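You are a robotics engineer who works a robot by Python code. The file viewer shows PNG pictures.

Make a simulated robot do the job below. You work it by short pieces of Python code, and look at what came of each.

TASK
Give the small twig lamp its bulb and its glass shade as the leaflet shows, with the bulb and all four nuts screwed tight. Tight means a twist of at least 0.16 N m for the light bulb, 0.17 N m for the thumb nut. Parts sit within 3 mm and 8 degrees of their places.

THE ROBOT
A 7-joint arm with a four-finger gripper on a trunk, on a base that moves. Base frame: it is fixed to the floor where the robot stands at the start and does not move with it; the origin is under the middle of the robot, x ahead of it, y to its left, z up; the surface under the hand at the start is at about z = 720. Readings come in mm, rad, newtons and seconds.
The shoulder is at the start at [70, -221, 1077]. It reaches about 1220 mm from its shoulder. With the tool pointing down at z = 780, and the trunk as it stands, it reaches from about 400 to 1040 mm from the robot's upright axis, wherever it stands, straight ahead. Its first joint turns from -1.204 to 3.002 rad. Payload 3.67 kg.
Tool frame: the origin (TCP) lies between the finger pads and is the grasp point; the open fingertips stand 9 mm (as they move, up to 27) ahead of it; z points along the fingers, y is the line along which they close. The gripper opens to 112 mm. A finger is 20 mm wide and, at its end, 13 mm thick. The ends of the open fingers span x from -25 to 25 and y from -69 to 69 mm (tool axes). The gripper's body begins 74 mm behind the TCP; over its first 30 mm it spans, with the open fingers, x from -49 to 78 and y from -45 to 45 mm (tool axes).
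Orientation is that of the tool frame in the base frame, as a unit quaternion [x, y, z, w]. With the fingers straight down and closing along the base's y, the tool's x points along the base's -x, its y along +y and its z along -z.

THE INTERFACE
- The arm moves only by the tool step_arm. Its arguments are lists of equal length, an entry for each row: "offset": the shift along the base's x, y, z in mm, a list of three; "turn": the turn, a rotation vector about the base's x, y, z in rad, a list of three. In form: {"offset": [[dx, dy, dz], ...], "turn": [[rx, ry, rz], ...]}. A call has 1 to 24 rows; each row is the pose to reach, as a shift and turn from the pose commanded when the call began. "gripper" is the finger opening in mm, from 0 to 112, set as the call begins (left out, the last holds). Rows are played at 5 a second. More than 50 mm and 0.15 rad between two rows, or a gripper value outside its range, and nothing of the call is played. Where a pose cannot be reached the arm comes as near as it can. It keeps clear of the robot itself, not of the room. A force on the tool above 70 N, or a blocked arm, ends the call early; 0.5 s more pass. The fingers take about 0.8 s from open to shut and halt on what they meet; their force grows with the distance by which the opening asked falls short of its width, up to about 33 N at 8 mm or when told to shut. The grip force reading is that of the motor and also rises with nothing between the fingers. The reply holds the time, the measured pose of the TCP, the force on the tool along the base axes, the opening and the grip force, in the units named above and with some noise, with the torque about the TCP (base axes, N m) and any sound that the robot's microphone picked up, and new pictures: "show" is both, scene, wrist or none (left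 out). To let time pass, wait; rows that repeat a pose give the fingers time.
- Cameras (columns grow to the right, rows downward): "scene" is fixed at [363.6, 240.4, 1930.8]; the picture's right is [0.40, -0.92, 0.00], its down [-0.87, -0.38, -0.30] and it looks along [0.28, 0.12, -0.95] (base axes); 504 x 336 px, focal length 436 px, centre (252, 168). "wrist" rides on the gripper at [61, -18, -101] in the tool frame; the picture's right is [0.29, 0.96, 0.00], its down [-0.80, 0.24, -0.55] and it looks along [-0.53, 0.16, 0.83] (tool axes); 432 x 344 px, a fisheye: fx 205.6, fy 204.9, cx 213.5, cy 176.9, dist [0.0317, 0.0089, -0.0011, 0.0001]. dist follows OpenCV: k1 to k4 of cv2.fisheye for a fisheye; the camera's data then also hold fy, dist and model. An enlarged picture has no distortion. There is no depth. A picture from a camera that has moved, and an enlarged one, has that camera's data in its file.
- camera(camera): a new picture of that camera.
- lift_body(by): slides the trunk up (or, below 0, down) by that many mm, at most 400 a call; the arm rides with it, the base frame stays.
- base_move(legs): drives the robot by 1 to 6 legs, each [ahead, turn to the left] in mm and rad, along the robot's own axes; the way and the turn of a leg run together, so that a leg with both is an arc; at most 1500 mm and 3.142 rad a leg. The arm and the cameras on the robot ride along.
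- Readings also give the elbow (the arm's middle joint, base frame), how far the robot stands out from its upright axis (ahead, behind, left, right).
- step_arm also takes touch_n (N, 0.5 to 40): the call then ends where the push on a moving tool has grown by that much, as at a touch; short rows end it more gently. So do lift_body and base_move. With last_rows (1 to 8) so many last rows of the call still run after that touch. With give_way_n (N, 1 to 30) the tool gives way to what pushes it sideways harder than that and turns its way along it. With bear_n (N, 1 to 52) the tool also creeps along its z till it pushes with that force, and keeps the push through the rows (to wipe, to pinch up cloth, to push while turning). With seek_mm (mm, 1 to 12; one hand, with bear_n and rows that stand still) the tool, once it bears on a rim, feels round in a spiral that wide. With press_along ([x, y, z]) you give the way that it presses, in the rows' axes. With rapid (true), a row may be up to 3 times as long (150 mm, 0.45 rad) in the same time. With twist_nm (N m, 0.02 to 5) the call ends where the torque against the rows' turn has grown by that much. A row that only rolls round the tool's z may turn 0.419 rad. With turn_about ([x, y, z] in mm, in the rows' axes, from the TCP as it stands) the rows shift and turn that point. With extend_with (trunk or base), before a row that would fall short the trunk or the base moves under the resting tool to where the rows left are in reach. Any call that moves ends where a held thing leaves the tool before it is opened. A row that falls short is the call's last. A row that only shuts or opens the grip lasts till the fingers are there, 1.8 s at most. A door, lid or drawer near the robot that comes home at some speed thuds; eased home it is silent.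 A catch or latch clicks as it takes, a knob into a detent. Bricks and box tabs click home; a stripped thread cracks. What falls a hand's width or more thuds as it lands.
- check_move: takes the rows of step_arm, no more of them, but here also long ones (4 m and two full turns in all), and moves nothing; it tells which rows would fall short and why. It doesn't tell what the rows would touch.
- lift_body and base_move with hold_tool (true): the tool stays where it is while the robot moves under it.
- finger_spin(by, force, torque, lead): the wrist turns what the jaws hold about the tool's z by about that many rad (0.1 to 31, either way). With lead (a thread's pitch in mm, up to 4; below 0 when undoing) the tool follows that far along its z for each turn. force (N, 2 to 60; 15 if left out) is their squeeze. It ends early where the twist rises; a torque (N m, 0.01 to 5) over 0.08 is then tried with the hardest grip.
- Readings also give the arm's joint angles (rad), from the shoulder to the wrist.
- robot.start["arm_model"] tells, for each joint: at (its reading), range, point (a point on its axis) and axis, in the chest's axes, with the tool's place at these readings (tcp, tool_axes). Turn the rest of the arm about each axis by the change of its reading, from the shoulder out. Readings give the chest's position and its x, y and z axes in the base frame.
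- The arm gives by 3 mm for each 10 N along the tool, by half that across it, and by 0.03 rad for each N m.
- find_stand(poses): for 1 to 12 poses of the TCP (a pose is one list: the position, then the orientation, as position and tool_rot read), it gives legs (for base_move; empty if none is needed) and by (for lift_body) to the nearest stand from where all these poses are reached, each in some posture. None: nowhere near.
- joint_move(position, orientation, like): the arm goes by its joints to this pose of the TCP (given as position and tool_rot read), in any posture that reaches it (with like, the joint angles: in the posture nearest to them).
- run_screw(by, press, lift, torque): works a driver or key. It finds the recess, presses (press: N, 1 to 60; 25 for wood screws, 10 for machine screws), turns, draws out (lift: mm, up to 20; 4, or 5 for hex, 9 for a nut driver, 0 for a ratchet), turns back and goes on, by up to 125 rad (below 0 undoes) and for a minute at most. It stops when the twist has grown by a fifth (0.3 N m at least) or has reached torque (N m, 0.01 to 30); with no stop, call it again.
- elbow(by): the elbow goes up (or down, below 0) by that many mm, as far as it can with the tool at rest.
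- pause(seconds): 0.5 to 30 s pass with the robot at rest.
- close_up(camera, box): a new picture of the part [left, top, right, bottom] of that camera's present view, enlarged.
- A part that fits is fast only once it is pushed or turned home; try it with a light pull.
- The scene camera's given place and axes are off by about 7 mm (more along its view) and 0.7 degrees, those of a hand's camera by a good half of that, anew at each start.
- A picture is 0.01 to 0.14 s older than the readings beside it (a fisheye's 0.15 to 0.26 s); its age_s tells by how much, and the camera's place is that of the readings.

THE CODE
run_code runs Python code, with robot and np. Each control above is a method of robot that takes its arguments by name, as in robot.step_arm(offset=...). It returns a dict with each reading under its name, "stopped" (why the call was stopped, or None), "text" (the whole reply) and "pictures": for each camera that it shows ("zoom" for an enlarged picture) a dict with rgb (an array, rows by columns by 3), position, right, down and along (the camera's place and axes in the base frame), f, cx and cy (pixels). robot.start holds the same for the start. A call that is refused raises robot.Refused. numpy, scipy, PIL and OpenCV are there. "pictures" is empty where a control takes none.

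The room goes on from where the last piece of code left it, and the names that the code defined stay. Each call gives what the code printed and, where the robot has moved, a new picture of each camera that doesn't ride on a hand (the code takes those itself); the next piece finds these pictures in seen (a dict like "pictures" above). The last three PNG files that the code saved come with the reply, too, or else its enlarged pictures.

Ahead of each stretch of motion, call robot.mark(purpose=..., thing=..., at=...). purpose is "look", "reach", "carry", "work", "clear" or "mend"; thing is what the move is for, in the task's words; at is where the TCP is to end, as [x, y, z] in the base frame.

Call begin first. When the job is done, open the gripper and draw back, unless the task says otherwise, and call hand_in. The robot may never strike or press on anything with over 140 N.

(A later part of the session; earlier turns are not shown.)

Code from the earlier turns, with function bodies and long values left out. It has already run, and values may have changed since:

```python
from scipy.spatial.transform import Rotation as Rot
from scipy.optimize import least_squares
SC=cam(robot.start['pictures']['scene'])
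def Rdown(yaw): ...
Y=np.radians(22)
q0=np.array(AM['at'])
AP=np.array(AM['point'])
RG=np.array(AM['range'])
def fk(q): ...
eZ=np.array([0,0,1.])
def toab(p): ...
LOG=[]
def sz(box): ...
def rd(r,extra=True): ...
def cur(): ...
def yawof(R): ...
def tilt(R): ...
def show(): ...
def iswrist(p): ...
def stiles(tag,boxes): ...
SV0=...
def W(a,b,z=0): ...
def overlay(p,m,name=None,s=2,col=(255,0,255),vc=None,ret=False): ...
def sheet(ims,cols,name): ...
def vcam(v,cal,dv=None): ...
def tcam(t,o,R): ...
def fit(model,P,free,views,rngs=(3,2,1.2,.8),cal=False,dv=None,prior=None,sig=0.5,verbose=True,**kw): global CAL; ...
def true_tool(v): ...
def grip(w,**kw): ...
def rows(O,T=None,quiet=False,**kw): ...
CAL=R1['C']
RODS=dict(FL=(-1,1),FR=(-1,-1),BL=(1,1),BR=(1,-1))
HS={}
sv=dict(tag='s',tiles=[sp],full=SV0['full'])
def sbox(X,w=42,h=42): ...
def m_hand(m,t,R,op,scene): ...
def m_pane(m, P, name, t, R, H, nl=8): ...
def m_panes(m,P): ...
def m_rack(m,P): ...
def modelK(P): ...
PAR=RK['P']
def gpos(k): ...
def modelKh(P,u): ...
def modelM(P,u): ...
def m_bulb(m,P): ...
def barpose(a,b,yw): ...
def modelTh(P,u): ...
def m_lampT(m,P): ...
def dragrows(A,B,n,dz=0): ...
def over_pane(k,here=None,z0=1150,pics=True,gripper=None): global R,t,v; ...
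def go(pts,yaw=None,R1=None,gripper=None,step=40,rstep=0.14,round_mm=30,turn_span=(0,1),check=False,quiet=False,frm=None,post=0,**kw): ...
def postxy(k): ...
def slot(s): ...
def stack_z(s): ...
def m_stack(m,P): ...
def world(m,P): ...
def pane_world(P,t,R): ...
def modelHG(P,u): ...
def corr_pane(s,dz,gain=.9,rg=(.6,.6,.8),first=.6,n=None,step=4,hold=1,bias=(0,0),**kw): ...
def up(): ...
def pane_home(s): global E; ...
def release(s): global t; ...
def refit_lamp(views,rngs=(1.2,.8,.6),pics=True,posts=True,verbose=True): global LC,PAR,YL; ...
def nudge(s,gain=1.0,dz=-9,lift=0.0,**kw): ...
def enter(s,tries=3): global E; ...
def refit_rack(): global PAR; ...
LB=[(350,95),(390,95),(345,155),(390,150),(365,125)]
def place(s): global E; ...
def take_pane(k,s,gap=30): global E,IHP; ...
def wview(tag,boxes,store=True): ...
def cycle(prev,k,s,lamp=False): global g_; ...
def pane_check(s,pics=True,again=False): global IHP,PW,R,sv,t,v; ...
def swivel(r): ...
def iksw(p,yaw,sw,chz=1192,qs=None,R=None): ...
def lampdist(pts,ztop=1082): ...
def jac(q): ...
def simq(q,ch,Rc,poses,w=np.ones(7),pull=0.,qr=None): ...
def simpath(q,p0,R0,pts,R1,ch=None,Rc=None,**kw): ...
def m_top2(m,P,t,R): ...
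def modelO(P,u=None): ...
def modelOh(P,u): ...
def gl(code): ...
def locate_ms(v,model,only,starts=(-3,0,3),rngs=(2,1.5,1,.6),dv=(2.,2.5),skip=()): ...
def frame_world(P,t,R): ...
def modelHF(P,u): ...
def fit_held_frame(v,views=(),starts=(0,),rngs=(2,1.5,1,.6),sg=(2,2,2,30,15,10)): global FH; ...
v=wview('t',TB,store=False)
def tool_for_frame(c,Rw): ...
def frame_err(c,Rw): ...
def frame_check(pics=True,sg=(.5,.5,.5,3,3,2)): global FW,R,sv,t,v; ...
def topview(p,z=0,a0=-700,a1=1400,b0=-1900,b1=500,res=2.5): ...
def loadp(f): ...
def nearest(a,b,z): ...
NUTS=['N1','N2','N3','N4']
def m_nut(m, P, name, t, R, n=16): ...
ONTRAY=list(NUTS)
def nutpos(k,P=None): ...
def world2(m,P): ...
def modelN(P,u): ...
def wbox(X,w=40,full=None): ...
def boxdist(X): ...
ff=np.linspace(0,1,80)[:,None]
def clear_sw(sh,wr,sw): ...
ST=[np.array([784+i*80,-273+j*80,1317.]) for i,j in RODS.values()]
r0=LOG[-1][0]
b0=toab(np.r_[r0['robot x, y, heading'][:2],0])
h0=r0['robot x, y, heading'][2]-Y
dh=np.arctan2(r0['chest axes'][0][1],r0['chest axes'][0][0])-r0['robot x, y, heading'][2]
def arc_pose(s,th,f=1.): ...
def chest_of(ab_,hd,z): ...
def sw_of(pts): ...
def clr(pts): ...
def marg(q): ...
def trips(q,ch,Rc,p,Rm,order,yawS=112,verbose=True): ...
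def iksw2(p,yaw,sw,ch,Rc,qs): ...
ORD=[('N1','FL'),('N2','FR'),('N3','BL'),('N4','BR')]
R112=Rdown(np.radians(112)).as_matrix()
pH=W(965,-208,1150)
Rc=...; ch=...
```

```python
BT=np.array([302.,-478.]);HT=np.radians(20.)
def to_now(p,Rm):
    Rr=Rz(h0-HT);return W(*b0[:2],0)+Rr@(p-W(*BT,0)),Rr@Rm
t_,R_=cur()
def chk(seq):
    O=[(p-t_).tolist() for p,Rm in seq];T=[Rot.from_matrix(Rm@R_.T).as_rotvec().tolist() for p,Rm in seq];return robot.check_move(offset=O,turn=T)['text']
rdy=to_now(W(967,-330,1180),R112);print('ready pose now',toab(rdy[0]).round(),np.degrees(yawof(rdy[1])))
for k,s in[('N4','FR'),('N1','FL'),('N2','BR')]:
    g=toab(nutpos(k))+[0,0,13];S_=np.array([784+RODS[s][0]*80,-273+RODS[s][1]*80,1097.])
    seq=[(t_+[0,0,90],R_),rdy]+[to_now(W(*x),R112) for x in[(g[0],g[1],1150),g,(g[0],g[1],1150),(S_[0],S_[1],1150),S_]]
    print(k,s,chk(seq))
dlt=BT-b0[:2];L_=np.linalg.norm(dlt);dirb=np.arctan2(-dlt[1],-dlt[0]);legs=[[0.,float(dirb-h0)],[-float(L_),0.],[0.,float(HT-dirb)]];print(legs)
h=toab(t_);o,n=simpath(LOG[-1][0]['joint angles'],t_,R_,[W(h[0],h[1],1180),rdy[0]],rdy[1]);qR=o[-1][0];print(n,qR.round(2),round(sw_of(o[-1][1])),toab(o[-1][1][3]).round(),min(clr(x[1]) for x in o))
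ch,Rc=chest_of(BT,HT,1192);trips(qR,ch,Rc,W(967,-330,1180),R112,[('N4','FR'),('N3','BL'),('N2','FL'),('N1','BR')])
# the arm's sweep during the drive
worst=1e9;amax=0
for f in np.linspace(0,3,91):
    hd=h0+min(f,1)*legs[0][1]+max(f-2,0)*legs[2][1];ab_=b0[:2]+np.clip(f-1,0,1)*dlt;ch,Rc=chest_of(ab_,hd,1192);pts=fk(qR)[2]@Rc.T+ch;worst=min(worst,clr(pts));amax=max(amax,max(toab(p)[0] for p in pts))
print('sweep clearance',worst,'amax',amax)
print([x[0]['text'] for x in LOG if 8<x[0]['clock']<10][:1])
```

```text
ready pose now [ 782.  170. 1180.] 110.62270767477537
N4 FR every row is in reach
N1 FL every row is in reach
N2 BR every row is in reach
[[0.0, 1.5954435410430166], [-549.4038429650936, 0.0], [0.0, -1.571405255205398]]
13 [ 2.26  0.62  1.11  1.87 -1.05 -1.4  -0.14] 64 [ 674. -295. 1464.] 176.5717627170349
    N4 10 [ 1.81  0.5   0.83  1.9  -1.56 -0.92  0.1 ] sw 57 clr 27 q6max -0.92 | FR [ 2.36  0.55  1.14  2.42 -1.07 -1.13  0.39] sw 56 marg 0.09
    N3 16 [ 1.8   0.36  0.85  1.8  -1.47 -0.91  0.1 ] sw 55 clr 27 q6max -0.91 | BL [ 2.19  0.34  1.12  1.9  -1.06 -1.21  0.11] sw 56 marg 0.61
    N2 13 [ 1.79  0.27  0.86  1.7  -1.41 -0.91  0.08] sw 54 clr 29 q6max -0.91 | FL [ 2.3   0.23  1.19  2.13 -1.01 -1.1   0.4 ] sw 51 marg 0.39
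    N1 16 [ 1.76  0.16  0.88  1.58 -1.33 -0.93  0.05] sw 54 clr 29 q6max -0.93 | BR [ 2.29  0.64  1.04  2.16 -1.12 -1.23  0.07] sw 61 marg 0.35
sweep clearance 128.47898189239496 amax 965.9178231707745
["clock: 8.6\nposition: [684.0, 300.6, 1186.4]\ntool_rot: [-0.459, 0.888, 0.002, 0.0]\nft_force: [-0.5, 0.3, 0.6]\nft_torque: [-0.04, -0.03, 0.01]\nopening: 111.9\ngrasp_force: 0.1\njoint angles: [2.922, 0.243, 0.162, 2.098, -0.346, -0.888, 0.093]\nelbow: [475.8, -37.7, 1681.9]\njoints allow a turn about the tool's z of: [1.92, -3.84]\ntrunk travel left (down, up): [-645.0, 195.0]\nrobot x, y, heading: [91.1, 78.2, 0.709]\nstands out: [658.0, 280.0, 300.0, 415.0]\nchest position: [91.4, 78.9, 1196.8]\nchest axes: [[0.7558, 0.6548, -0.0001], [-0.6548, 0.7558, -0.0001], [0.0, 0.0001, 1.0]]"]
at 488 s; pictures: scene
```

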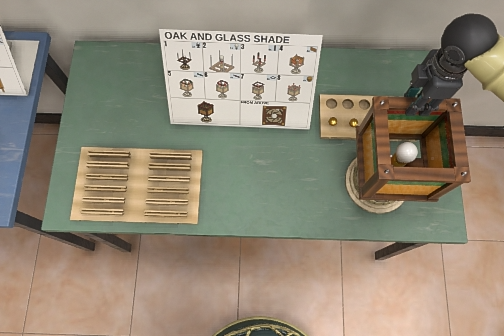

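```python
robot.mark(purpose='clear',thing='top frame',at=rdy[0].tolist())
r=grip(41,quiet=True);assert r['opening']>38
t_,R_=cur();h=toab(t_)
go([W(h[0],h[1],1175),rdy[0]],R1=rdy[1],round_mm=55,step=48)
sv4=stiles('lamp4',LB);t,R=cur();HS.update(t=t,R=R)
F_=fit(modelN,PAR,['Fa','Fb','Fy','Fz','La','Lb','Lyaw'],[sv4],rngs=(1.2,.8,.6),only=['top','hole','tip','lamp','stud'])
sheet([overlay(x,F_['m'][0],s=1.3,ret=True) for x in sv4['tiles'][:4]],2,'a.png')
```

```text
stop: None | t 488.6 pos [906.7, 68.8, 1083.4] F [-0.8, 0.4, -1.0] T [0.01, -0.04, 0.0] open 40.7 grip 0.1
['mean force: [-0.22, 0.05, -0.18]']
stop: None | t 492.4 pos [660.4, 451.2, 1182.3] F [0.2, -0.1, -0.6] T [0.03, 0.02, 0.03] open 40.7 grip 0.0
tcp [ 660.82  451.95 1180.57] ab [ 782.    171.49 1180.57] yaw 110.76 tilt [-0.13  0.06]
q [2.265, 0.618, 1.107, 1.874, -1.047, -1.401, -0.14] elbow [732.8, -19.7, 1465.7]
n [136] med [0.17]
Fa=0.92(0.21), Fb=0.42(0.25), Fy=0.08(1.33), Fz=1067.01(0.56), La=784.11(0.08), Lb=-272.94(0.09), Lyaw=-6.00(1.02)
at 492 s; pictures: scene, a.png
```

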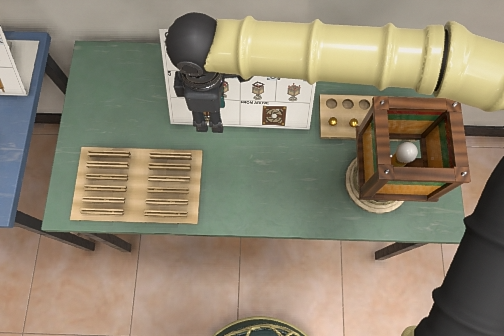

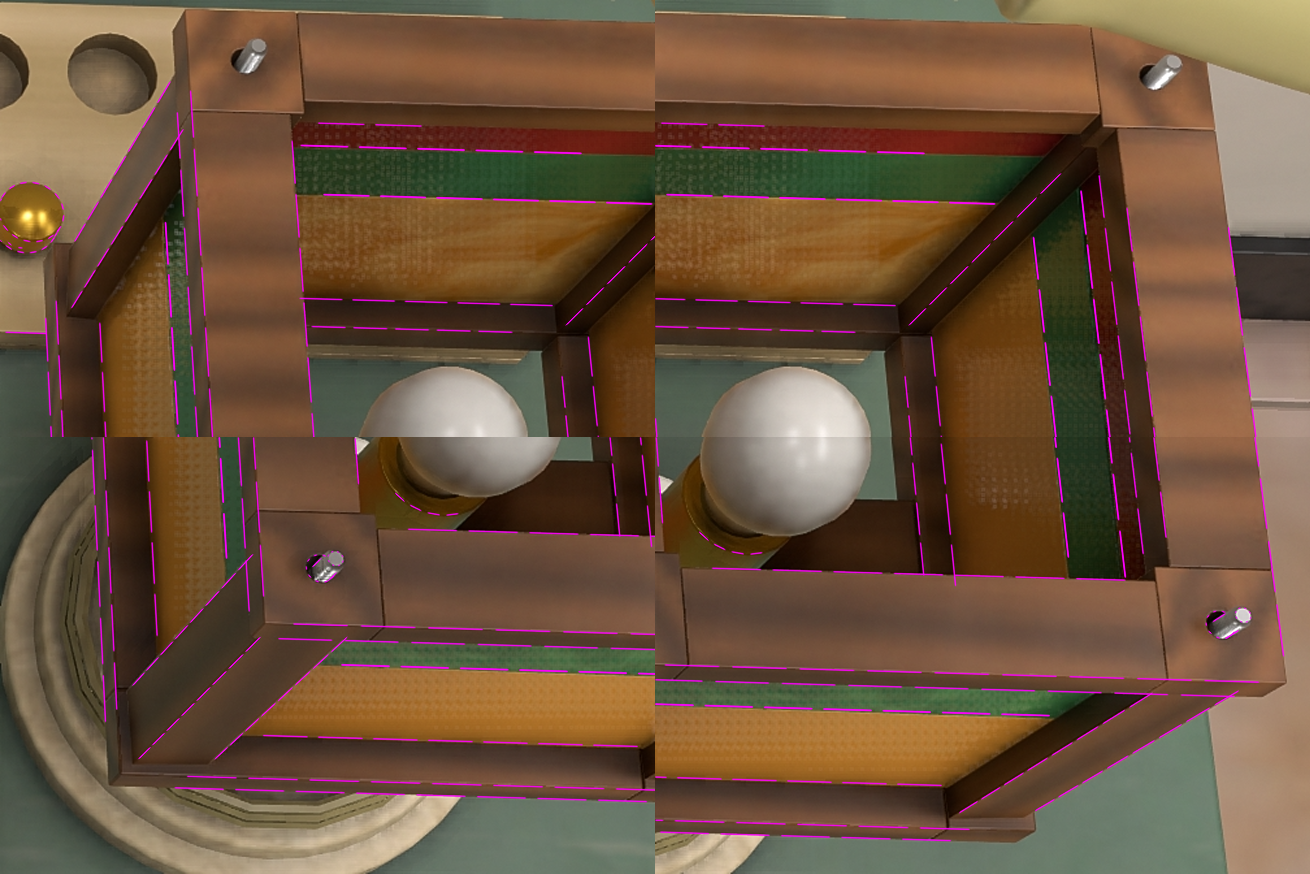

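```python
PAR.update(Fa=.7,Fb=.65,Fy=.2,Fz=1067.5)
robot.mark(purpose='reach',thing='thumb nut',at=(nutpos('N4')+[0,0,13]).tolist())
r=robot.base_move(legs=legs);rd(r);print(r['text']);show()
print(toab(np.r_[r['robot x, y, heading'][:2],0]),np.degrees(r['robot x, y, heading'][2]-Y))
def m_arm(m,t,R):
    r=LOG[-1][0];el=np.array(r['elbow']);wr=t-R[:,2]*222;sh=np.array(r['chest position'])+np.array(r['chest axes']).T@np.array([70,-221,0.])
    for a,b,rad in[(wr,el,48),(el,sh,58)]:
        d=b-a;L=np.linalg.norm(d);z=d/L;x=np.cross(z,a-SC['position']);x/=np.linalg.norm(x);m.at('x',(a+b)/2,np.stack([x,np.cross(z,x),z],1));m.box((0,0,0),(rad,5,L/2))
pw=robot.camera(camera='wrist')['pictures']['wrist'];t,R=cur();HS.update(t=t,R=R)
overlay(pw,modelN(PAR,dict(full=pw)),'a.png',s=3)
```

```text
stop: None | t 503.3 pos [1021.7, 42.0, 1182.0] F [0.4, 0.5, -0.6] T [-0.02, 0.0, 0.03] open 40.7 grip 0.1
clock: 503.3
position: [1021.7, 42.0, 1182.0]
tool_rot: [0.822, -0.569, 0.001, 0.0]
ft_force: [0.4, 0.5, -0.6]
ft_torque: [-0.02, 0.0, 0.03]
opening: 40.7
grasp_force: 0.1
joint angles: [2.269, 0.613, 1.101, 1.873, -1.044, -1.4, -0.136]
elbow: [1096.1, -430.2, 1465.1]
trunk travel left (down, up): [-643.0, 197.0]
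robot x, y, heading: [453.5, -332.3, 0.713]
stands out: [733.0, 280.0, 300.0, 585.0]
chest position: [454.6, -334.1, 1194.7]
chest axes: [[0.7528, 0.6582, -0.0001], [-0.6582, 0.7528, 0.0], [0.0001, 0.0001, 1.0]]
tcp [1022.     43.37 1180.27] ab [ 963.83 -342.64 1180.27] yaw 110.79 tilt [ 0.05 -0.04]
[ 296.   -477.99    0.  ] 18.851890792827696
at 503 s; pictures: scene, a.png
```

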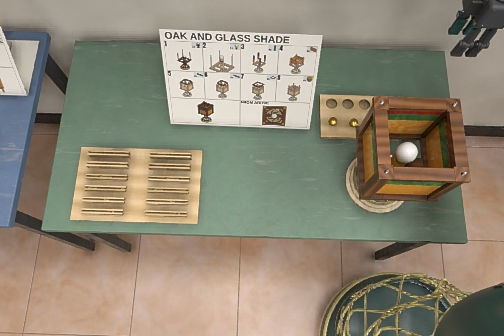

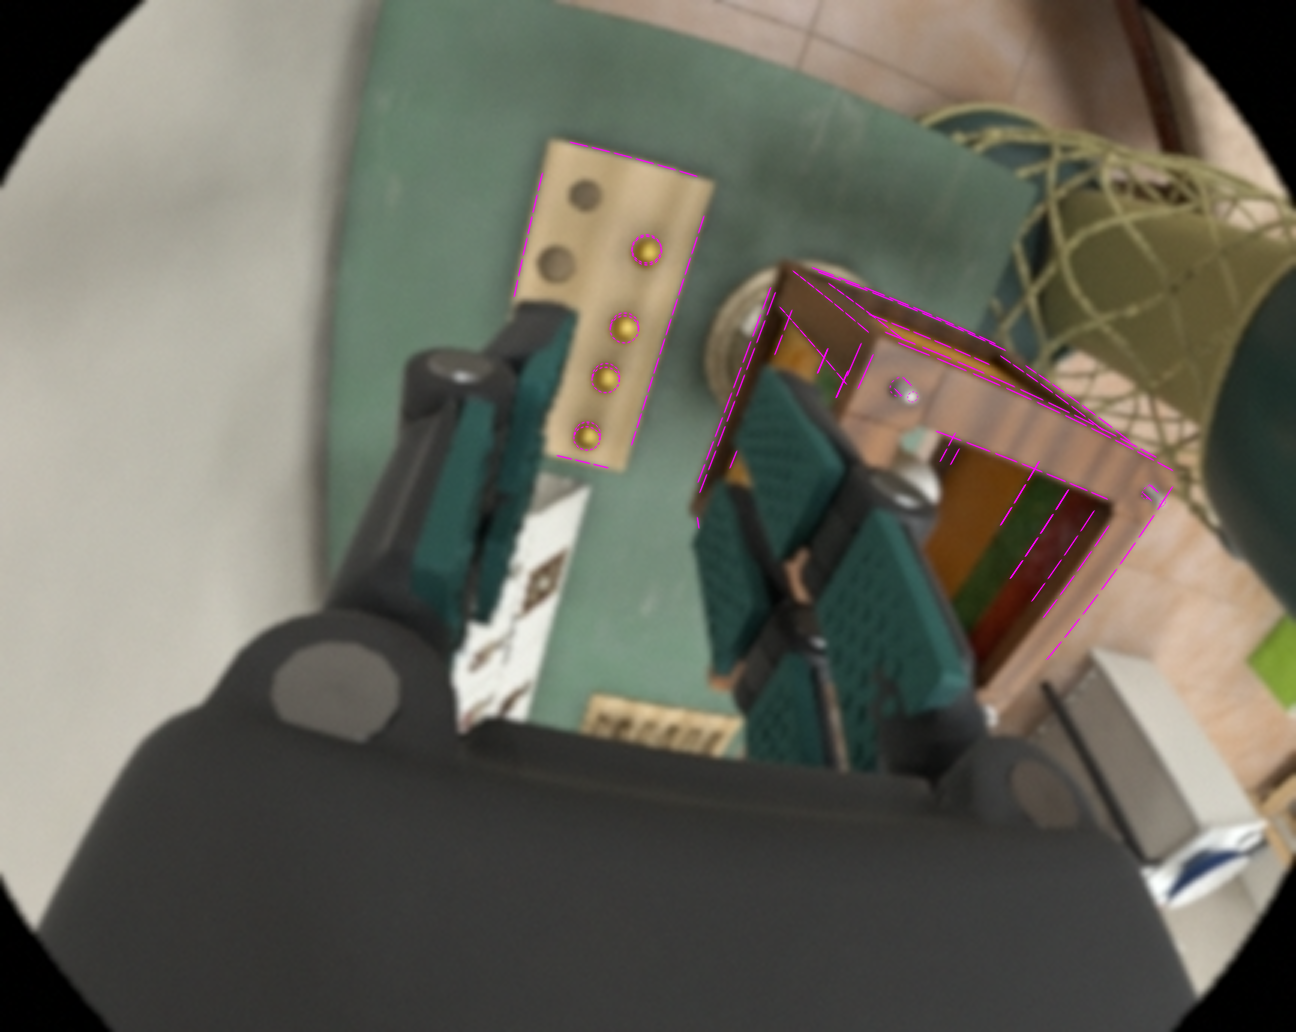

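```python
ZG=13.   # TCP above the nut's top when gripped
YN=111.6
def safe_go(pts,R1,minclr=18,**kw):
    t_,R_=cur();o,n=simpath(LOG[-1][0]['joint angles'],t_,R_,pts,R1,round_mm=kw.get('round_mm',30),step=kw.get('step',40),turn_span=kw.get('turn_span',(0,1)))
    c=min(clr(x[1]) for x in o);print('rows',n,'forearm clearance',round(c),'q end',o[-1][0].round(2),'marg',min(marg(x[0]).min() for x in o).round(2));assert c>minclr
    r=go(pts,R1=R1,**kw);print('clearance now',round(clr(swivel(LOG[-1][0])[1])));return r
NB=[[170,60,290,180],[120,0,240,110],[220,0,340,120],[160,130,280,250],[100,80,200,180]]
def nut_look(k,pics=True):
    global v,t,R
    t,R=cur();HS.update(t=t,R=R);pw=robot.camera(camera='wrist')['pictures']['wrist']
    v=wview('n',[wbox(nutpos(k),70,pw)]+NB,store=False)
    def mod(P,u):
        m=M();world2(m,P);m_hand(m,*true_tool(u),LOG[-1][0]['opening'],False);return m.done()
    t,R=locate_ms(v,mod,[k+'T','tray']+[x+'T' for x in ONTRAY],starts=(-2.5,0,2.5))
    F_=fit(mod,PAR,[k+'a',k+'b'],[v],rngs=(1.2,.8,.6),only=[k+'T'],verbose=False);g=nutpos(k,F_['P'])+[0,0,ZG];print('nut n',len(F_['rs'][0]),'shift',toab(nutpos(k,F_['P'])-nutpos(k)),'grasp - tcp',toab(g-t))
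    if pics: sheet([overlay(x,F_['m'][0],s=1.1,ret=True,vc=tcam(x,*vcam(v,CAL,v['dv']))) for x in v['tiles'][:5]]+[v['full']['rgb']],3,'a.png')
    return g
k='N4';G=toab(nutpos(k))
safe_go([W(G[0]+10,G[1],1100),W(G[0]+8,G[1],880),W(G[0]+1,G[1],G[2]+ZG+27)],Rdown(np.radians(YN)).as_matrix(),step=42,round_mm=40,post=1)
g=nut_look(k)
```

```text
rows 11 forearm clearance 26 q end [ 1.84  0.49  0.85  1.89 -1.51 -0.94  0.07] marg 0.57
stop: None | t 506.0 pos [1008.9, 46.7, 793.9] F [0.1, 0.5, -0.3] T [-0.03, 0.02, 0.0] open 40.7 grip 0.0
tcp [1008.53   47.29  794.17] ab [ 952.81 -333.95  794.17] yaw 111.71 tilt [0.01 0.17]
q [1.85, 0.49, 0.84, 1.906, -1.511, -0.934, 0.075] elbow [1144.5, -317.0, 1301.4]
clearance now 23
n 36 score 21.2 dv [ 1.6  -2.04  1.05  1.94  0.17  5.68] true [ 953.24 -336.35  795.33] yaw 112.04 tilt [-0.    0.28]
nut n 15 shift [-0.02  0.02  0.  ] grasp - tcp [  1.15   6.09 -28.53]
at 506 s; pictures: scene, a.png
```

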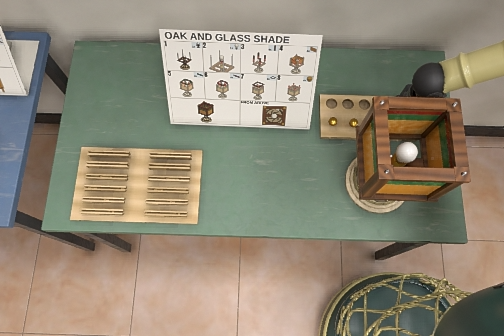

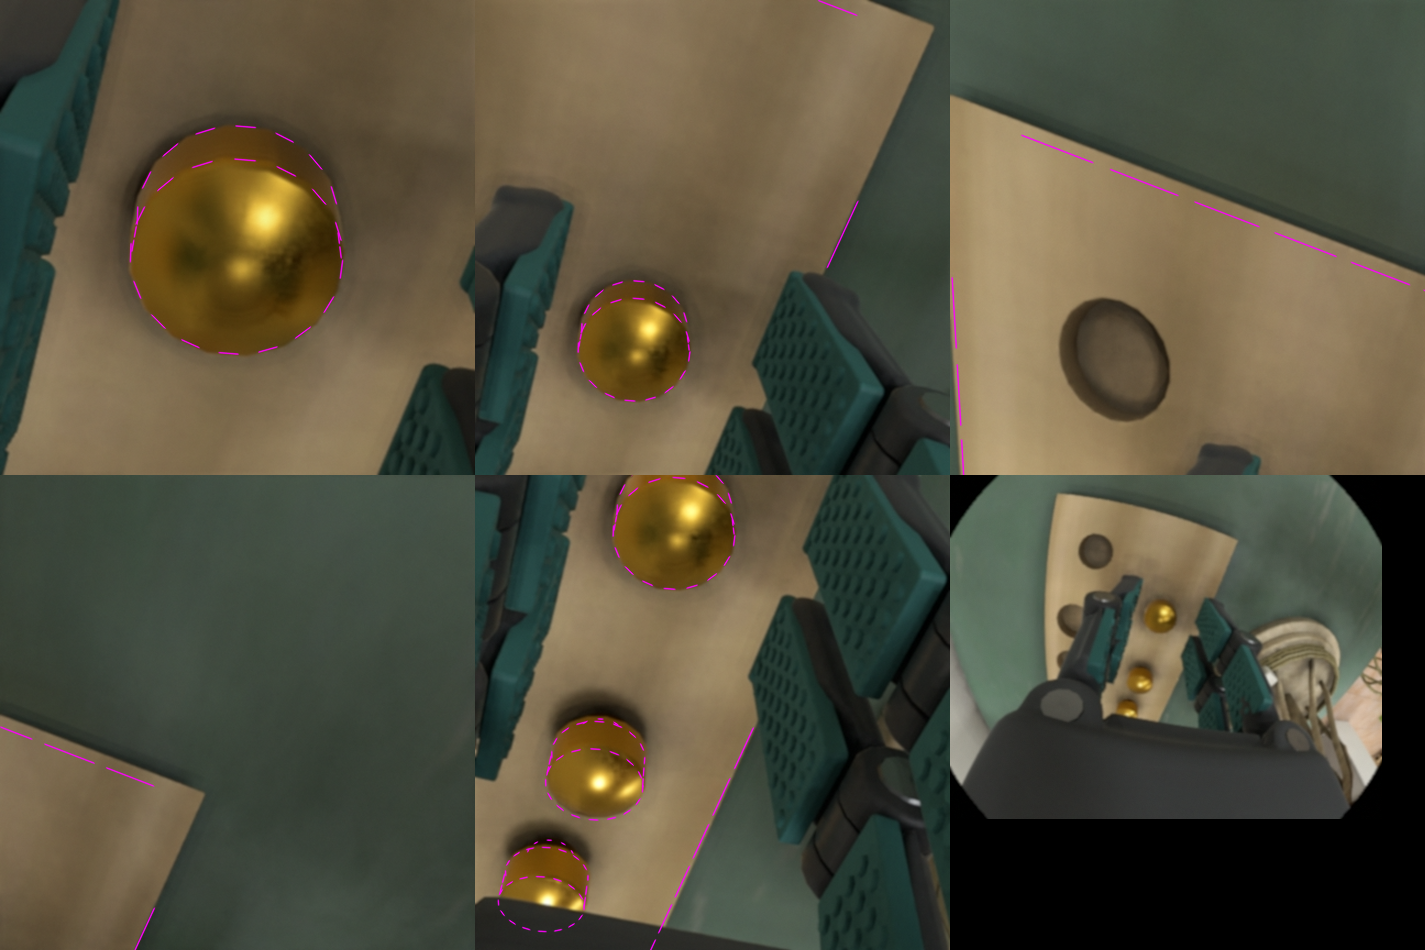

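```python
def modNh(P,u):
    m=M();world2(m,P);m_hand(m,*true_tool(u),LOG[-1][0]['opening'],False);return m.done()
def nut_look(k,pics=True,fresh=True):
    global v,t,R
    t,R=cur();HS.update(t=t,R=R)
    if fresh:
        pw=robot.camera(camera='wrist')['pictures']['wrist'];v=wview('n',[wbox(nutpos(k),70,pw)]+NB,store=False)
    best=None
    for da in(-2.5,0,2.5):
      for db in(-2.5,0,2.5):
        v['dv']=np.r_[W(da,db,0),0,0,0]
        F0=fit(modNh,PAR,[],[v],rngs=(2,1.5,1,.6),dv=(2,2.5),verbose=False,only=['tray']+[x+s for x in ONTRAY for s in'TB' if x!=k]);sc=np.sum(1/(1+(F0['rs'][0]/.8)**2))
        if best is None or sc>best[0]: best=(sc,F0)
    v['dv']=best[1]['D'][0];b2=None
    for da in(-2.5,0,2.5):
      for db in(-2.5,0,2.5):
        Q=dict(PAR);Q[k+'a']+=da;Q[k+'b']+=db
        F_=fit(modNh,Q,[k+'a',k+'b'],[v],rngs=(1.5,1,.6),only=[k+'T',k+'B'],verbose=False);sc=np.sum(1/(1+(F_['rs'][0]/.8)**2))
        if b2 is None or sc>b2[0]: b2=(sc,F_)
    F_=fit(modNh,b2[1]['P'],[k+'a',k+'b'],[v],rngs=(.8,.6),dv=(2,2.5),verbose=False,only=['tray']+[x+s for x in ONTRAY for s in'TB']);v['dv']=F_['D'][0];t,R=true_tool(v)
    g=nutpos(k,F_['P'])+[0,0,ZG];print('n',len(F_['rs'][0]),'med',np.median(abs(F_['rs'][0])).round(2),'dv',v['dv'],'tilt',tilt(R),'nut shift',toab(nutpos(k,F_['P'])-nutpos(k)),'grasp - tcp',toab(g-t))
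    for s in'ab': PAR[k+s]=F_['P'][k+s]
    if pics: sheet([overlay(x,F_['m'][0],s=1.1,ret=True,vc=tcam(x,*vcam(v,CAL,v['dv']))) for x in v['tiles'][:5]]+[v['full']['rgb']],3,'a.png')
    return g
g=nut_look('N4')
```

```text
n 65 med 0.31 dv [-0.26  0.5   0.33 -1.13 -0.64  0.1 ] tilt [0.05 0.1 ] nut shift [-0.39  2.36  0.  ] grasp - tcp [  1.26   5.61 -27.62]
at 506 s; pictures: a.png
```

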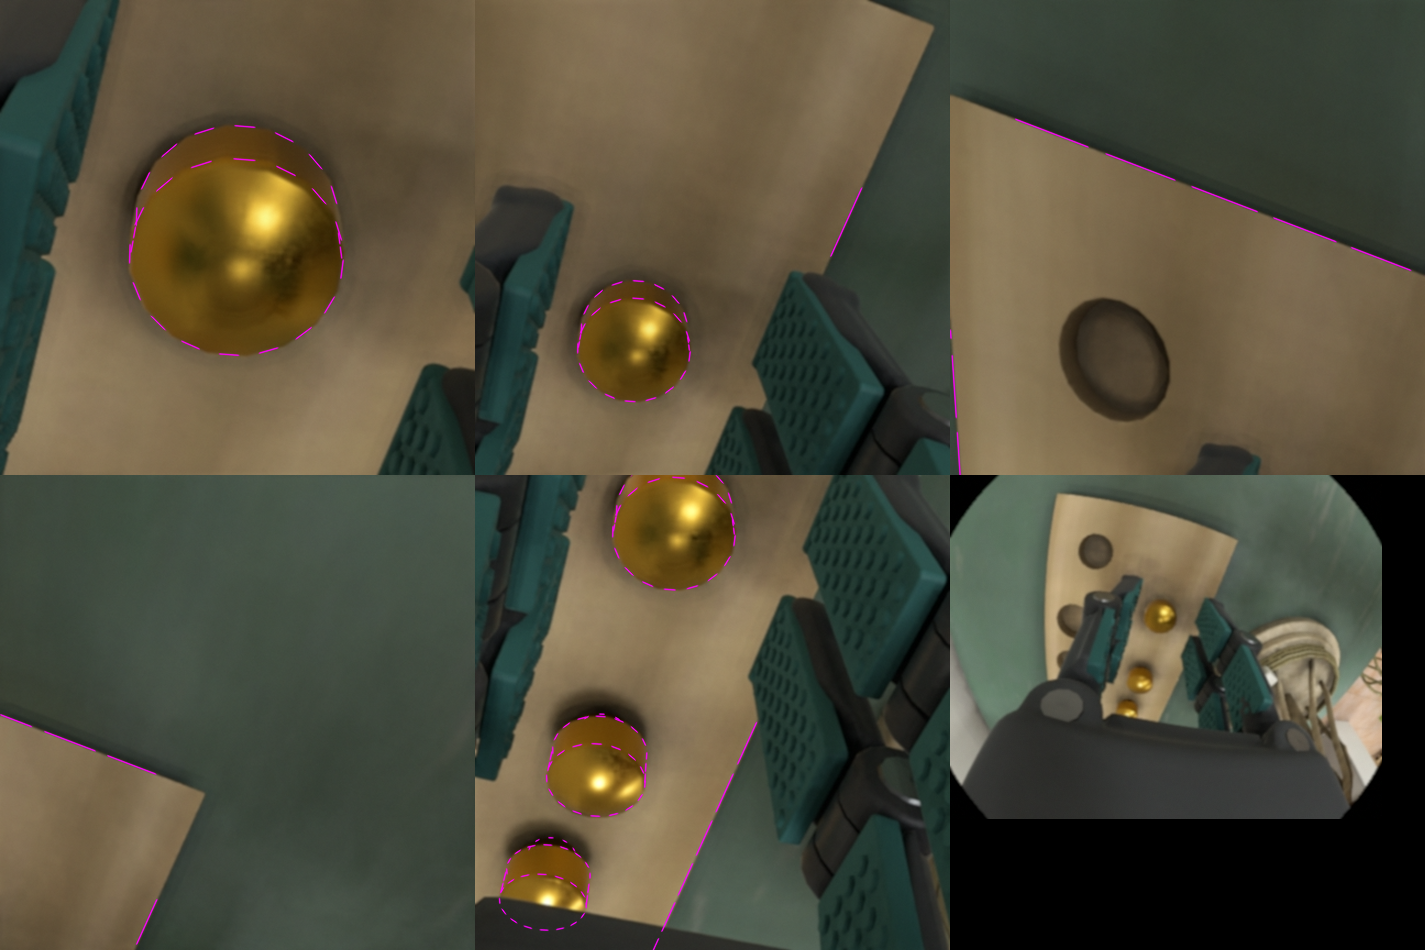

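```python
d=g-t;d[:2]*=.85
r=rows([d*[.45,.45,.25],d*[.85,.85,.55],d*[1,1,.8],d*[1,1,.95],d,d],quiet=True,touch_n=4)
g=nut_look('N4')
```

```text
stop: None | t 507.7 pos [1009.7, 53.5, 766.0] F [0.7, -0.2, -0.9] T [-0.01, 0.02, 0.0] open 40.7 grip 0.0
n 48 med 0.39 dv [-0.48  0.6   0.72 -1.   -0.33 -0.38] tilt [-0.03  0.07] nut shift [ 0.01 -0.1   0.  ] grasp - tcp [-1.69 -0.81 -0.94]
at 508 s; pictures: scene, a.png
```

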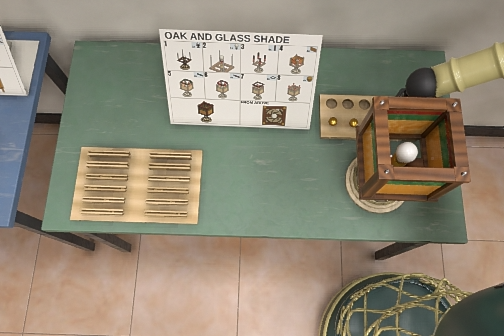

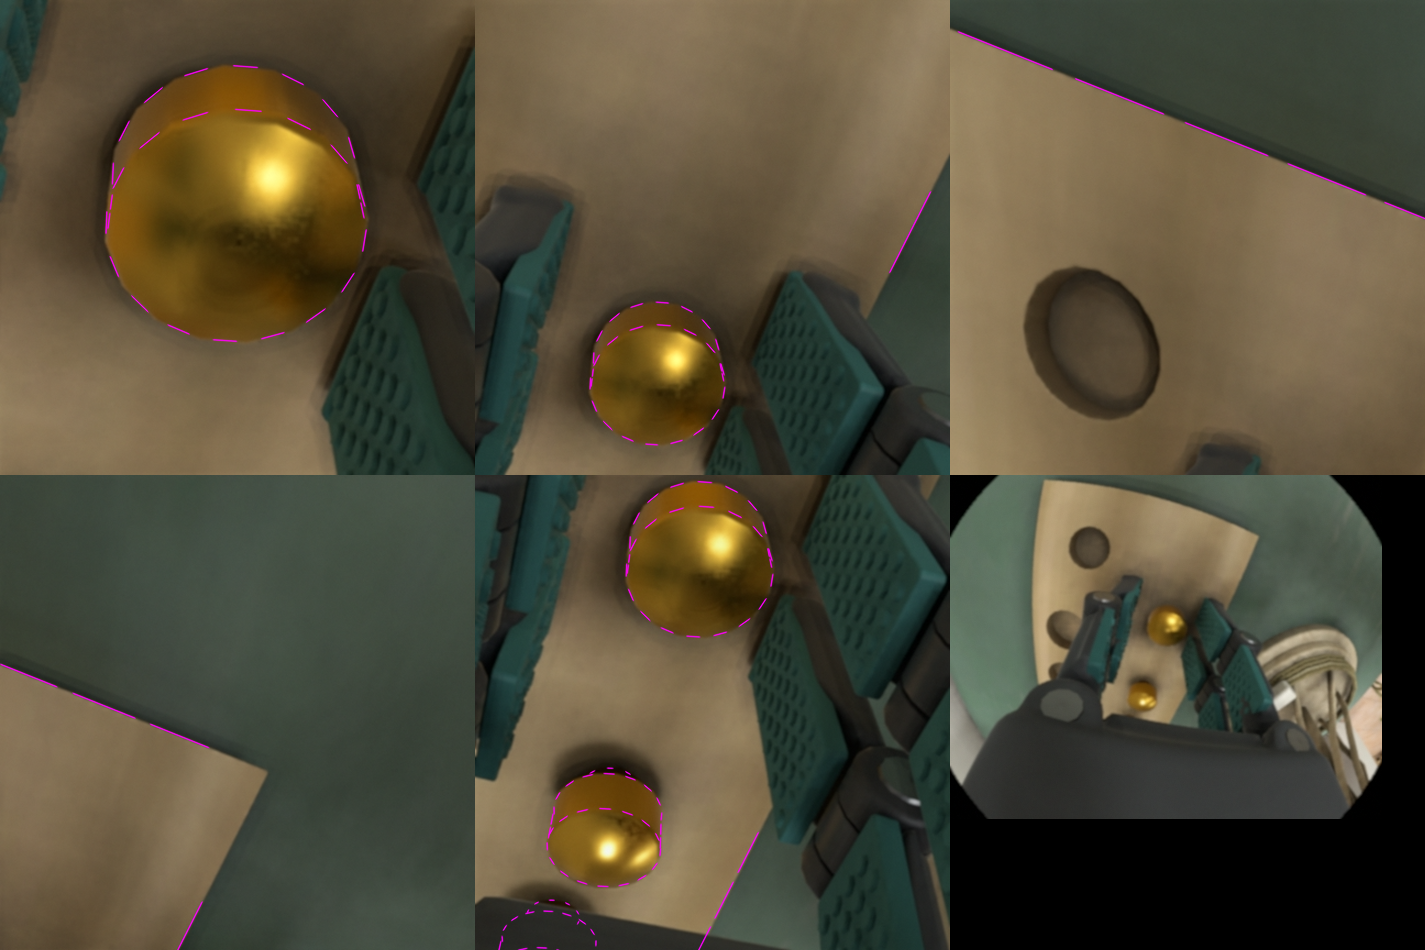

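```python
d=(g-t)*.75
r=rows([d,d],quiet=True,gripper=31)
g=nut_look('N4',pics=False)
assert np.linalg.norm((g-t)[:2])<1.2
r=grip(0)
NP=['nx','ny','nz','nrx','nry'];RNH=np.diag([1.,-1,-1])
def nut_world(P,t,R): return t+R@np.array([P['nx'],P['ny'],P['nz']]),R@Rv(np.array([P['nrx'],P['nry'],0])/1000)@RNH
def modelHN(P,u):
    m=M();world2(m,P);m_nut(m,P,'held',*nut_world(P,HS['t'],HS['R']),n=20)
    if iswrist(u['full']) and u.get('nohand'): return m.done()
    m_hand(m,HS['t'],HS['R'],22,not iswrist(u['full']));return m.done()
def held_nut(pics=True):
    global NH,vh
    t_,R_=cur();pw=robot.camera(camera='wrist')['pictures']['wrist'];vh=wview('h',[wbox(t_+R_[:,2]*16,64,pw)],store=False);vh['nohand']=True;vh['mask']=gripmask(vh['full'],0)&False
    t_,R_=true_tool(vh);HS.update(t=t_,R=R_);Q=dict(PAR);Q.update(nx=0.,ny=0.,nz=ZG,nrx=0.,nry=0.)
    F_=fit(modelHN,Q,NP,[vh],rngs=(1.5,1,.6,.4),only=['heldT','heldB','heldS'],prior=dict(nx=(0,1.5),ny=(0,1.5),nz=(ZG,1.5),nrx=(0,40),nry=(0,40)));NH={k:F_['P'][k] for k in NP}
    if pics: overlay(vh['tiles'][0],F_['m'][0],'b.png',s=2,vc=tcam(vh['tiles'][0],*vcam(vh,CAL)))
ONTRAY.remove('N4');held_nut()
```

```text
stop: None | t 508.3 pos [1008.1, 52.8, 766.3] F [0.3, -0.8, 0.1] T [-0.01, 0.0, 0.02] open 30.8 grip 0.1
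n 39 med 0.42 dv [ 0.18  0.66  1.42 -0.72 -0.21 -0.53] tilt [-0.06  0.08] nut shift [ 0.06 -0.02  0.  ] grasp - tcp [-1.14 -0.14  0.13]
stop: None | t 508.8 pos [1008.4, 52.7, 766.8] F [-0.5, -0.4, -0.2] T [0.02, 0.03, -0.07] open 21.7 grip 33.0
['mean force: [0.09, 0.11, 0.08]']
tcp [1008.54   53.02  765.81] ab [ 954.97 -328.65  765.81] yaw 111.72 tilt [-0.09  0.13]
n [21] med [0.84]
nx=-0.10(0.12), ny=-0.02(0.08), nz=12.36(0.26), nrx=25.38(10.75), nry=28.29(7.22)
at 509 s; pictures: scene, b.png
```

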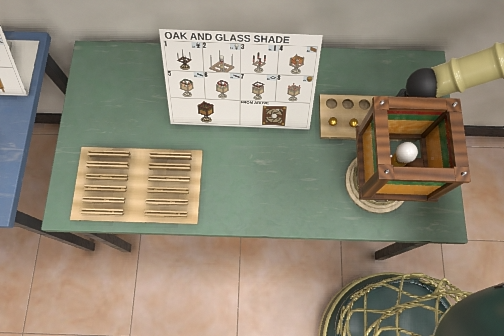

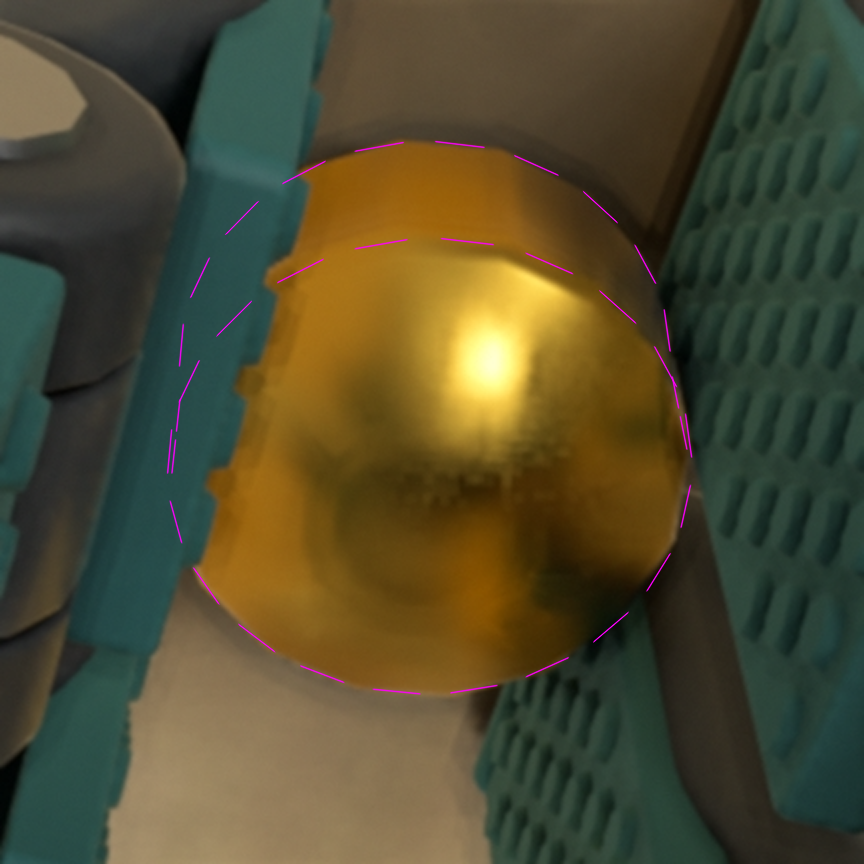

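```python
def stud(s):
    i,j=RODS[s];return W(PAR['La'],PAR['Lb'],PAR['Ltip'])+Rz(Y+PAR['Lyaw']/1000)@np.array([i*PAR['Ls'],j*PAR['Ls'],0])
SB=[[180,60,270,150],[130,0,250,110],[220,10,340,130],[290,60,420,190],[100,70,200,170],[170,150,270,250],[60,0,170,110]]
def stud_check(s,pics=True,starts=(-2.5,0,2.5)):
    global v,t,R,EN,sv
    v=wview('s',SB,store=False);Q=dict(PAR);Q.update(NH);best=None
    for da in starts:
      for db in starts:
        v['dv']=np.r_[W(da,db,0),0,0,0];t,R=true_tool(v);HS.update(t=t,R=R)
        F0=fit(modelHN,Q,[],[v],rngs=(2,1.5,1,.6),dv=(2,2.5),verbose=False,only=['top','hole','tip','stud','tray','lamp','N','D']);sc=np.sum(1/(1+(F0['rs'][0]/.8)**2))
        if best is None or sc>best[0]: best=(sc,F0)
    v['dv']=best[1]['D'][0];t,R=true_tool(v);HS.update(t=t,R=R)
    c,Rn=nut_world(Q,t,R);bot=t+R@np.array([NH['nx'],NH['ny'],NH['nz']+PAR['Nh']]);EN=bot-stud(s)
    print('n',len(best[1]['rs'][0]),'score',round(best[0],1),'dv',v['dv'],'tilt',tilt(R),'>>> nut foot - stud tip (a,b,z)',toab(EN))
    if pics:
        sv=dict(tag='s',tiles=[sz(sbox(stud(s)+[0,0,15],36,30))],full=SV0['full']);m_=modelHN(Q,v)
        sheet([overlay(x,m_,s=1.1,ret=True,vc=tcam(x,*vcam(v,CAL,v['dv']))) for x in v['tiles'][:5]]+[overlay(sv['tiles'][0],modelHN(Q,sv),s=1,ret=True)],3,'a.png')
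    return EN
def to_stud(s,up_=30):
    t_,R_=cur();h=toab(t_);S_=toab(stud(s));zf=NH['nz']+PAR['Nh']
    robot.mark(purpose='carry',thing='thumb nut',at=(stud(s)+[0,0,zf-5]).tolist())
    safe_go([W(h[0]+2,h[1],h[2]+50),W(h[0]+8,h[1],1000),W(h[0]+6,h[1],1160),W(S_[0],S_[1],1158),W(S_[0],S_[1],S_[2]+zf+up_)],Rdown(np.radians(YN)).as_matrix(),step=46,round_mm=45,post=1)
    return stud_check(s)
to_stud('BR');held_nut()
```

```text
rows 13 forearm clearance 27 q end [ 2.3   0.63  1.09  2.12 -1.07 -1.29  0.04] marg 0.4
stop: None | t 512.0 pos [930.4, -4.1, 1141.4] F [-0.2, 0.3, -0.5] T [0.01, -0.03, 0.0] open 21.7 grip 33.3
tcp [ 929.58   -2.6  1141.86] ab [ 860.91 -350.64 1141.86] yaw 111.72 tilt [0.09 0.23]
q [2.307, 0.628, 1.091, 2.115, -1.065, -1.292, 0.042] elbow [1090.4, -441.7, 1477.0]
clearance now 230
n 107 score 79.8 dv [ 1.18  1.12 -1.06 -3.23  0.96 -0.53] tilt [0.04 0.04] >>> nut foot - stud tip (a,b,z) [-1.31  3.25 31.54]
n [18] med [0.29]
nx=0.08(0.14), ny=-0.23(0.08), nz=12.68(0.25), nrx=-10.27(10.16), nry=-26.03(12.22)
at 512 s; pictures: scene, a.png, b.png
```

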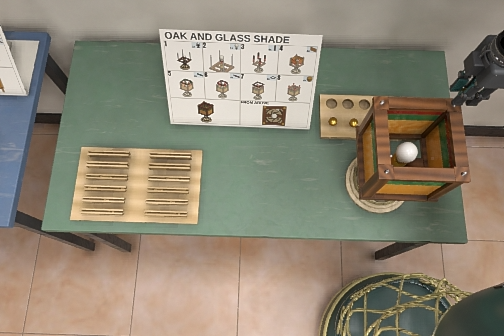

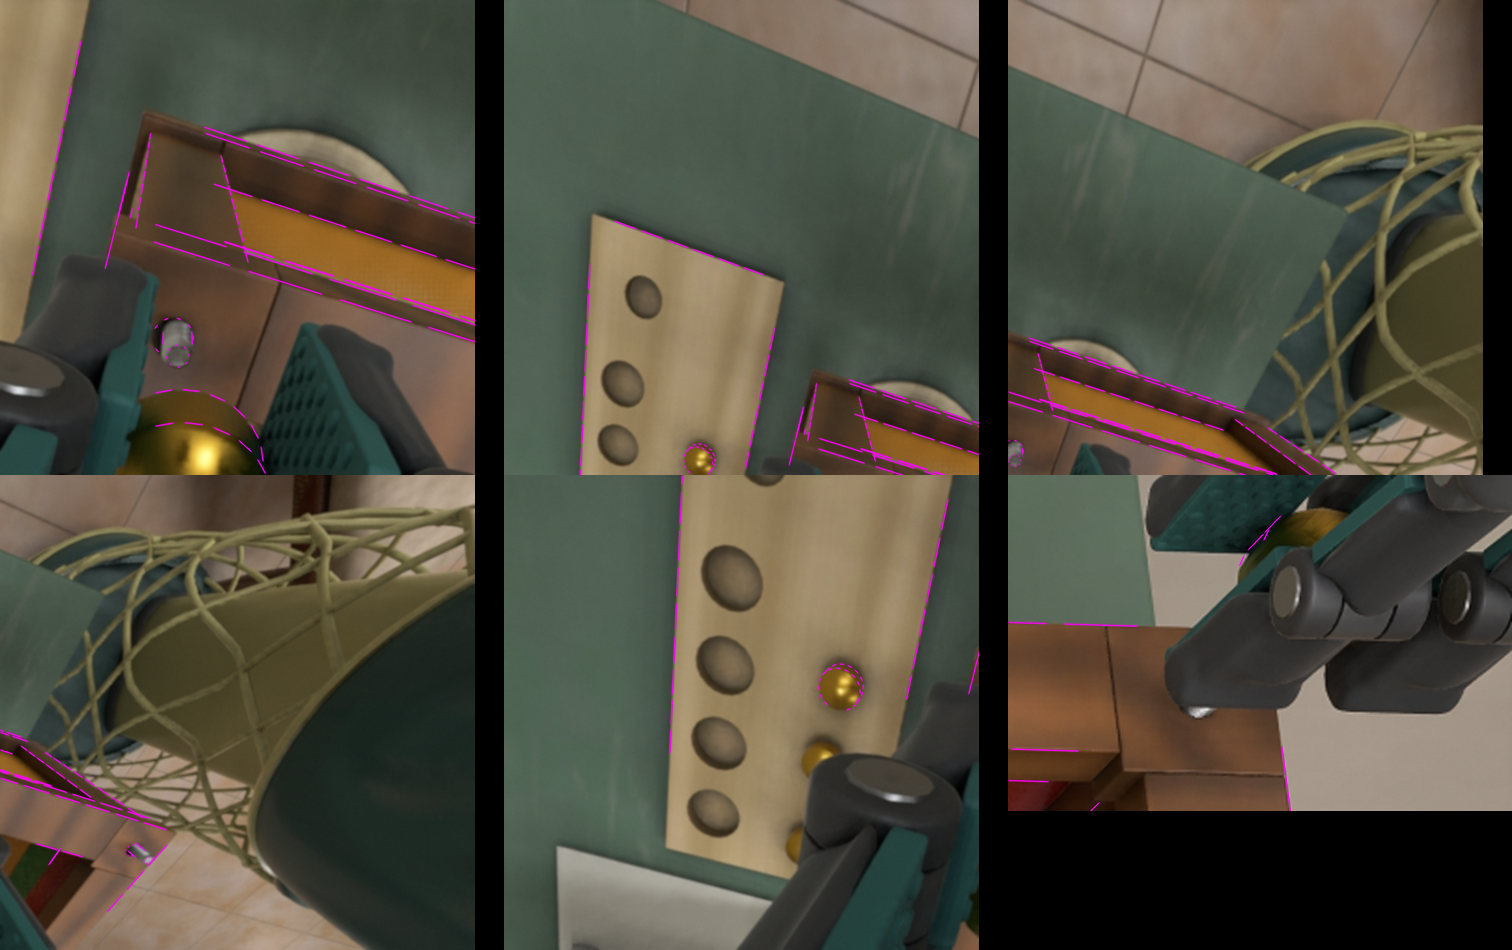

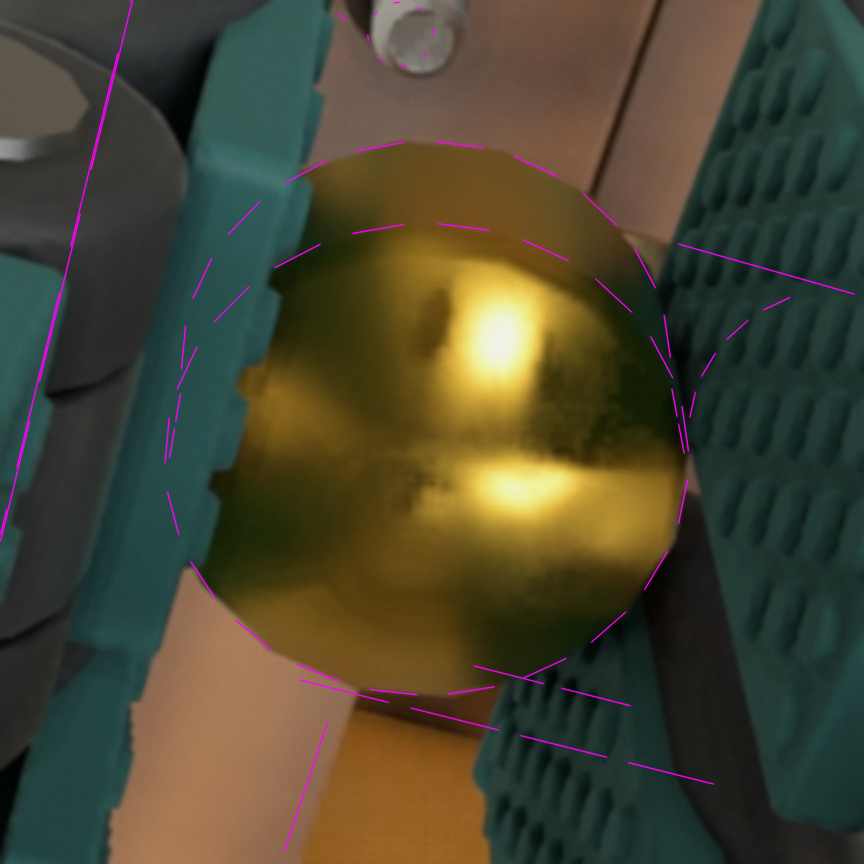

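```python
NH=dict(nx=0.,ny=-.1,nz=12.5,nrx=0.,nry=0.)
def nut_down(up_,gain=.85,step=8,first=.6,**kw):
    d=-EN*[gain,gain,0];dz=up_-EN[2];n=max(2,int(np.ceil(abs(dz)/step)));f=np.r_[np.arange(1,n+1)/n,1];g=np.clip(f/first,0,1)
    return rows(g[:,None]*d+f[:,None]*np.array([0,0,dz]),quiet=True,**kw)
nut_down(5.5,gain=.75);stud_check('BR')
```

```text
stop: None | t 513.2 pos [933.8, -5.4, 1115.1] F [-0.8, -0.6, -1.1] T [0.01, -0.02, -0.01] open 21.7 grip 32.9
n 83 score 66.9 dv [-0.2  -1.2   0.52 -0.12 -0.96  0.7 ] tilt [0.03 0.08] >>> nut foot - stud tip (a,b,z) [ 0.69 -0.52  6.02]
at 513 s; pictures: scene, a.png
```

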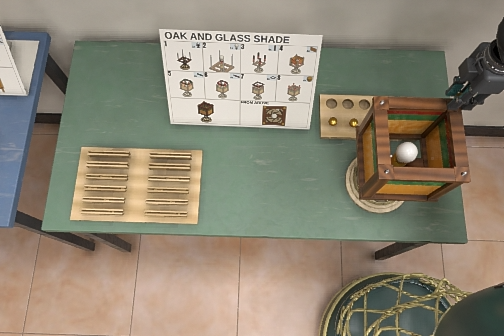

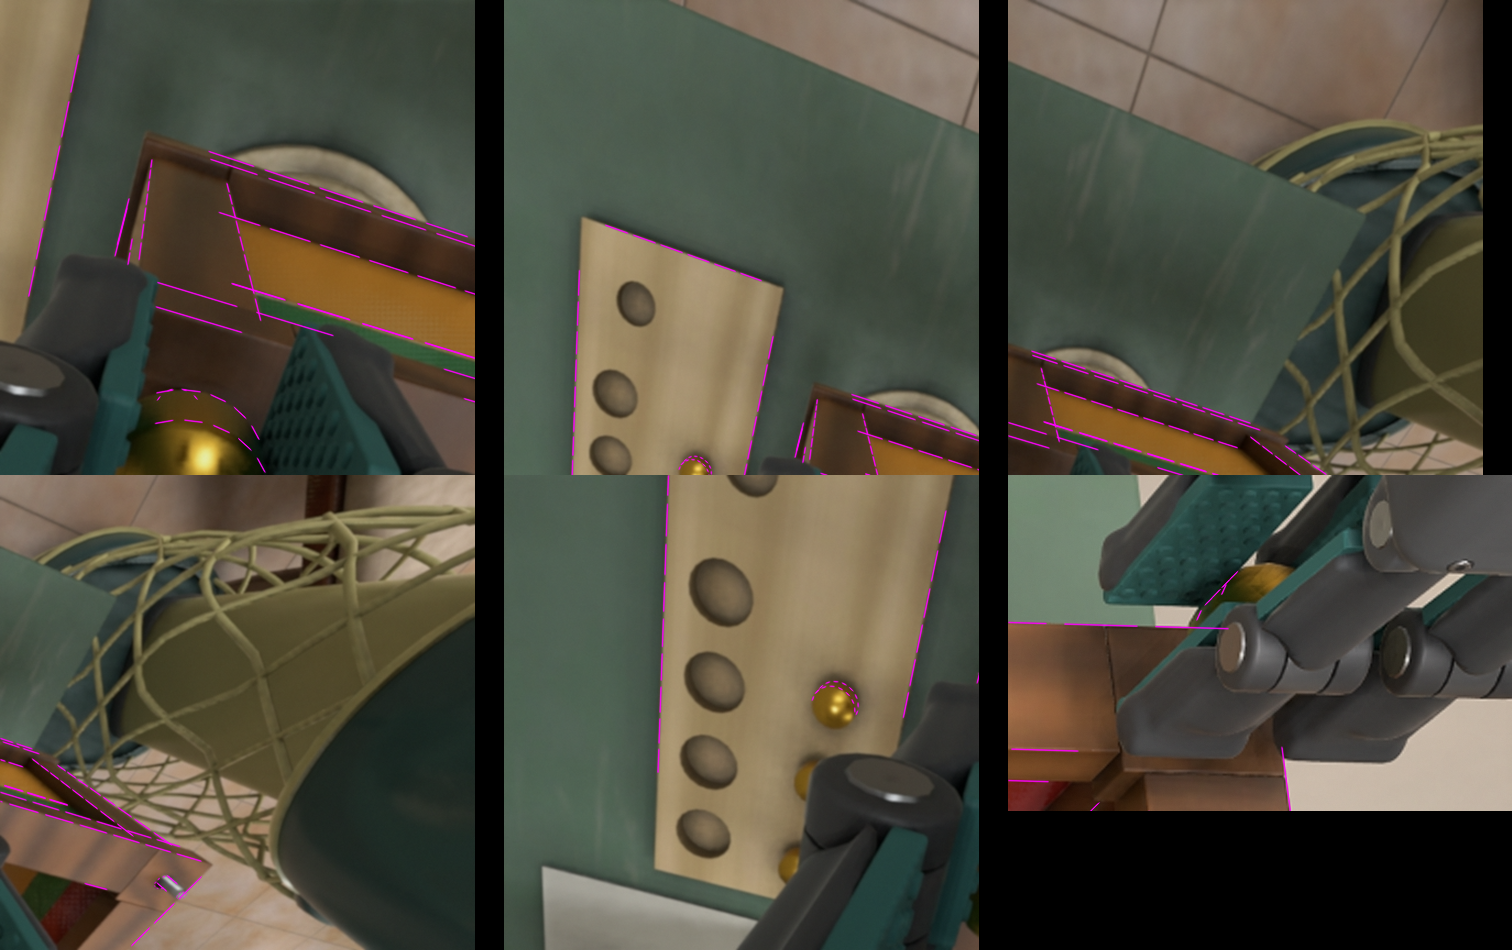

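```python
nut_down(-12,gain=.6,step=1.5,first=.2,touch_n=3);stud_check('BR')
```

```text
stop: stopped in row 10: the force on the tool changed by as much as was asked; the commanded pose now lies on the row's line, as far along as the tool got | t 515.7 pos [932.4, -5.6, 1101.5] F [-0.7, -3.0, 0.6] T [-0.06, 0.01, 0.01] open 21.7 grip 33.7
["stopped in row 10: the force on the tool changed by as much as was asked; the commanded pose now lies on the row's line, as far along as the tool got"]
n 72 score 58.2 dv [-0.81  0.17 -0.86 -0.76 -0.7   0.3 ] tilt [0.06 0.05] >>> nut foot - stud tip (a,b,z) [ 0.14 -0.63 -7.71]
at 516 s; pictures: scene, a.png
```

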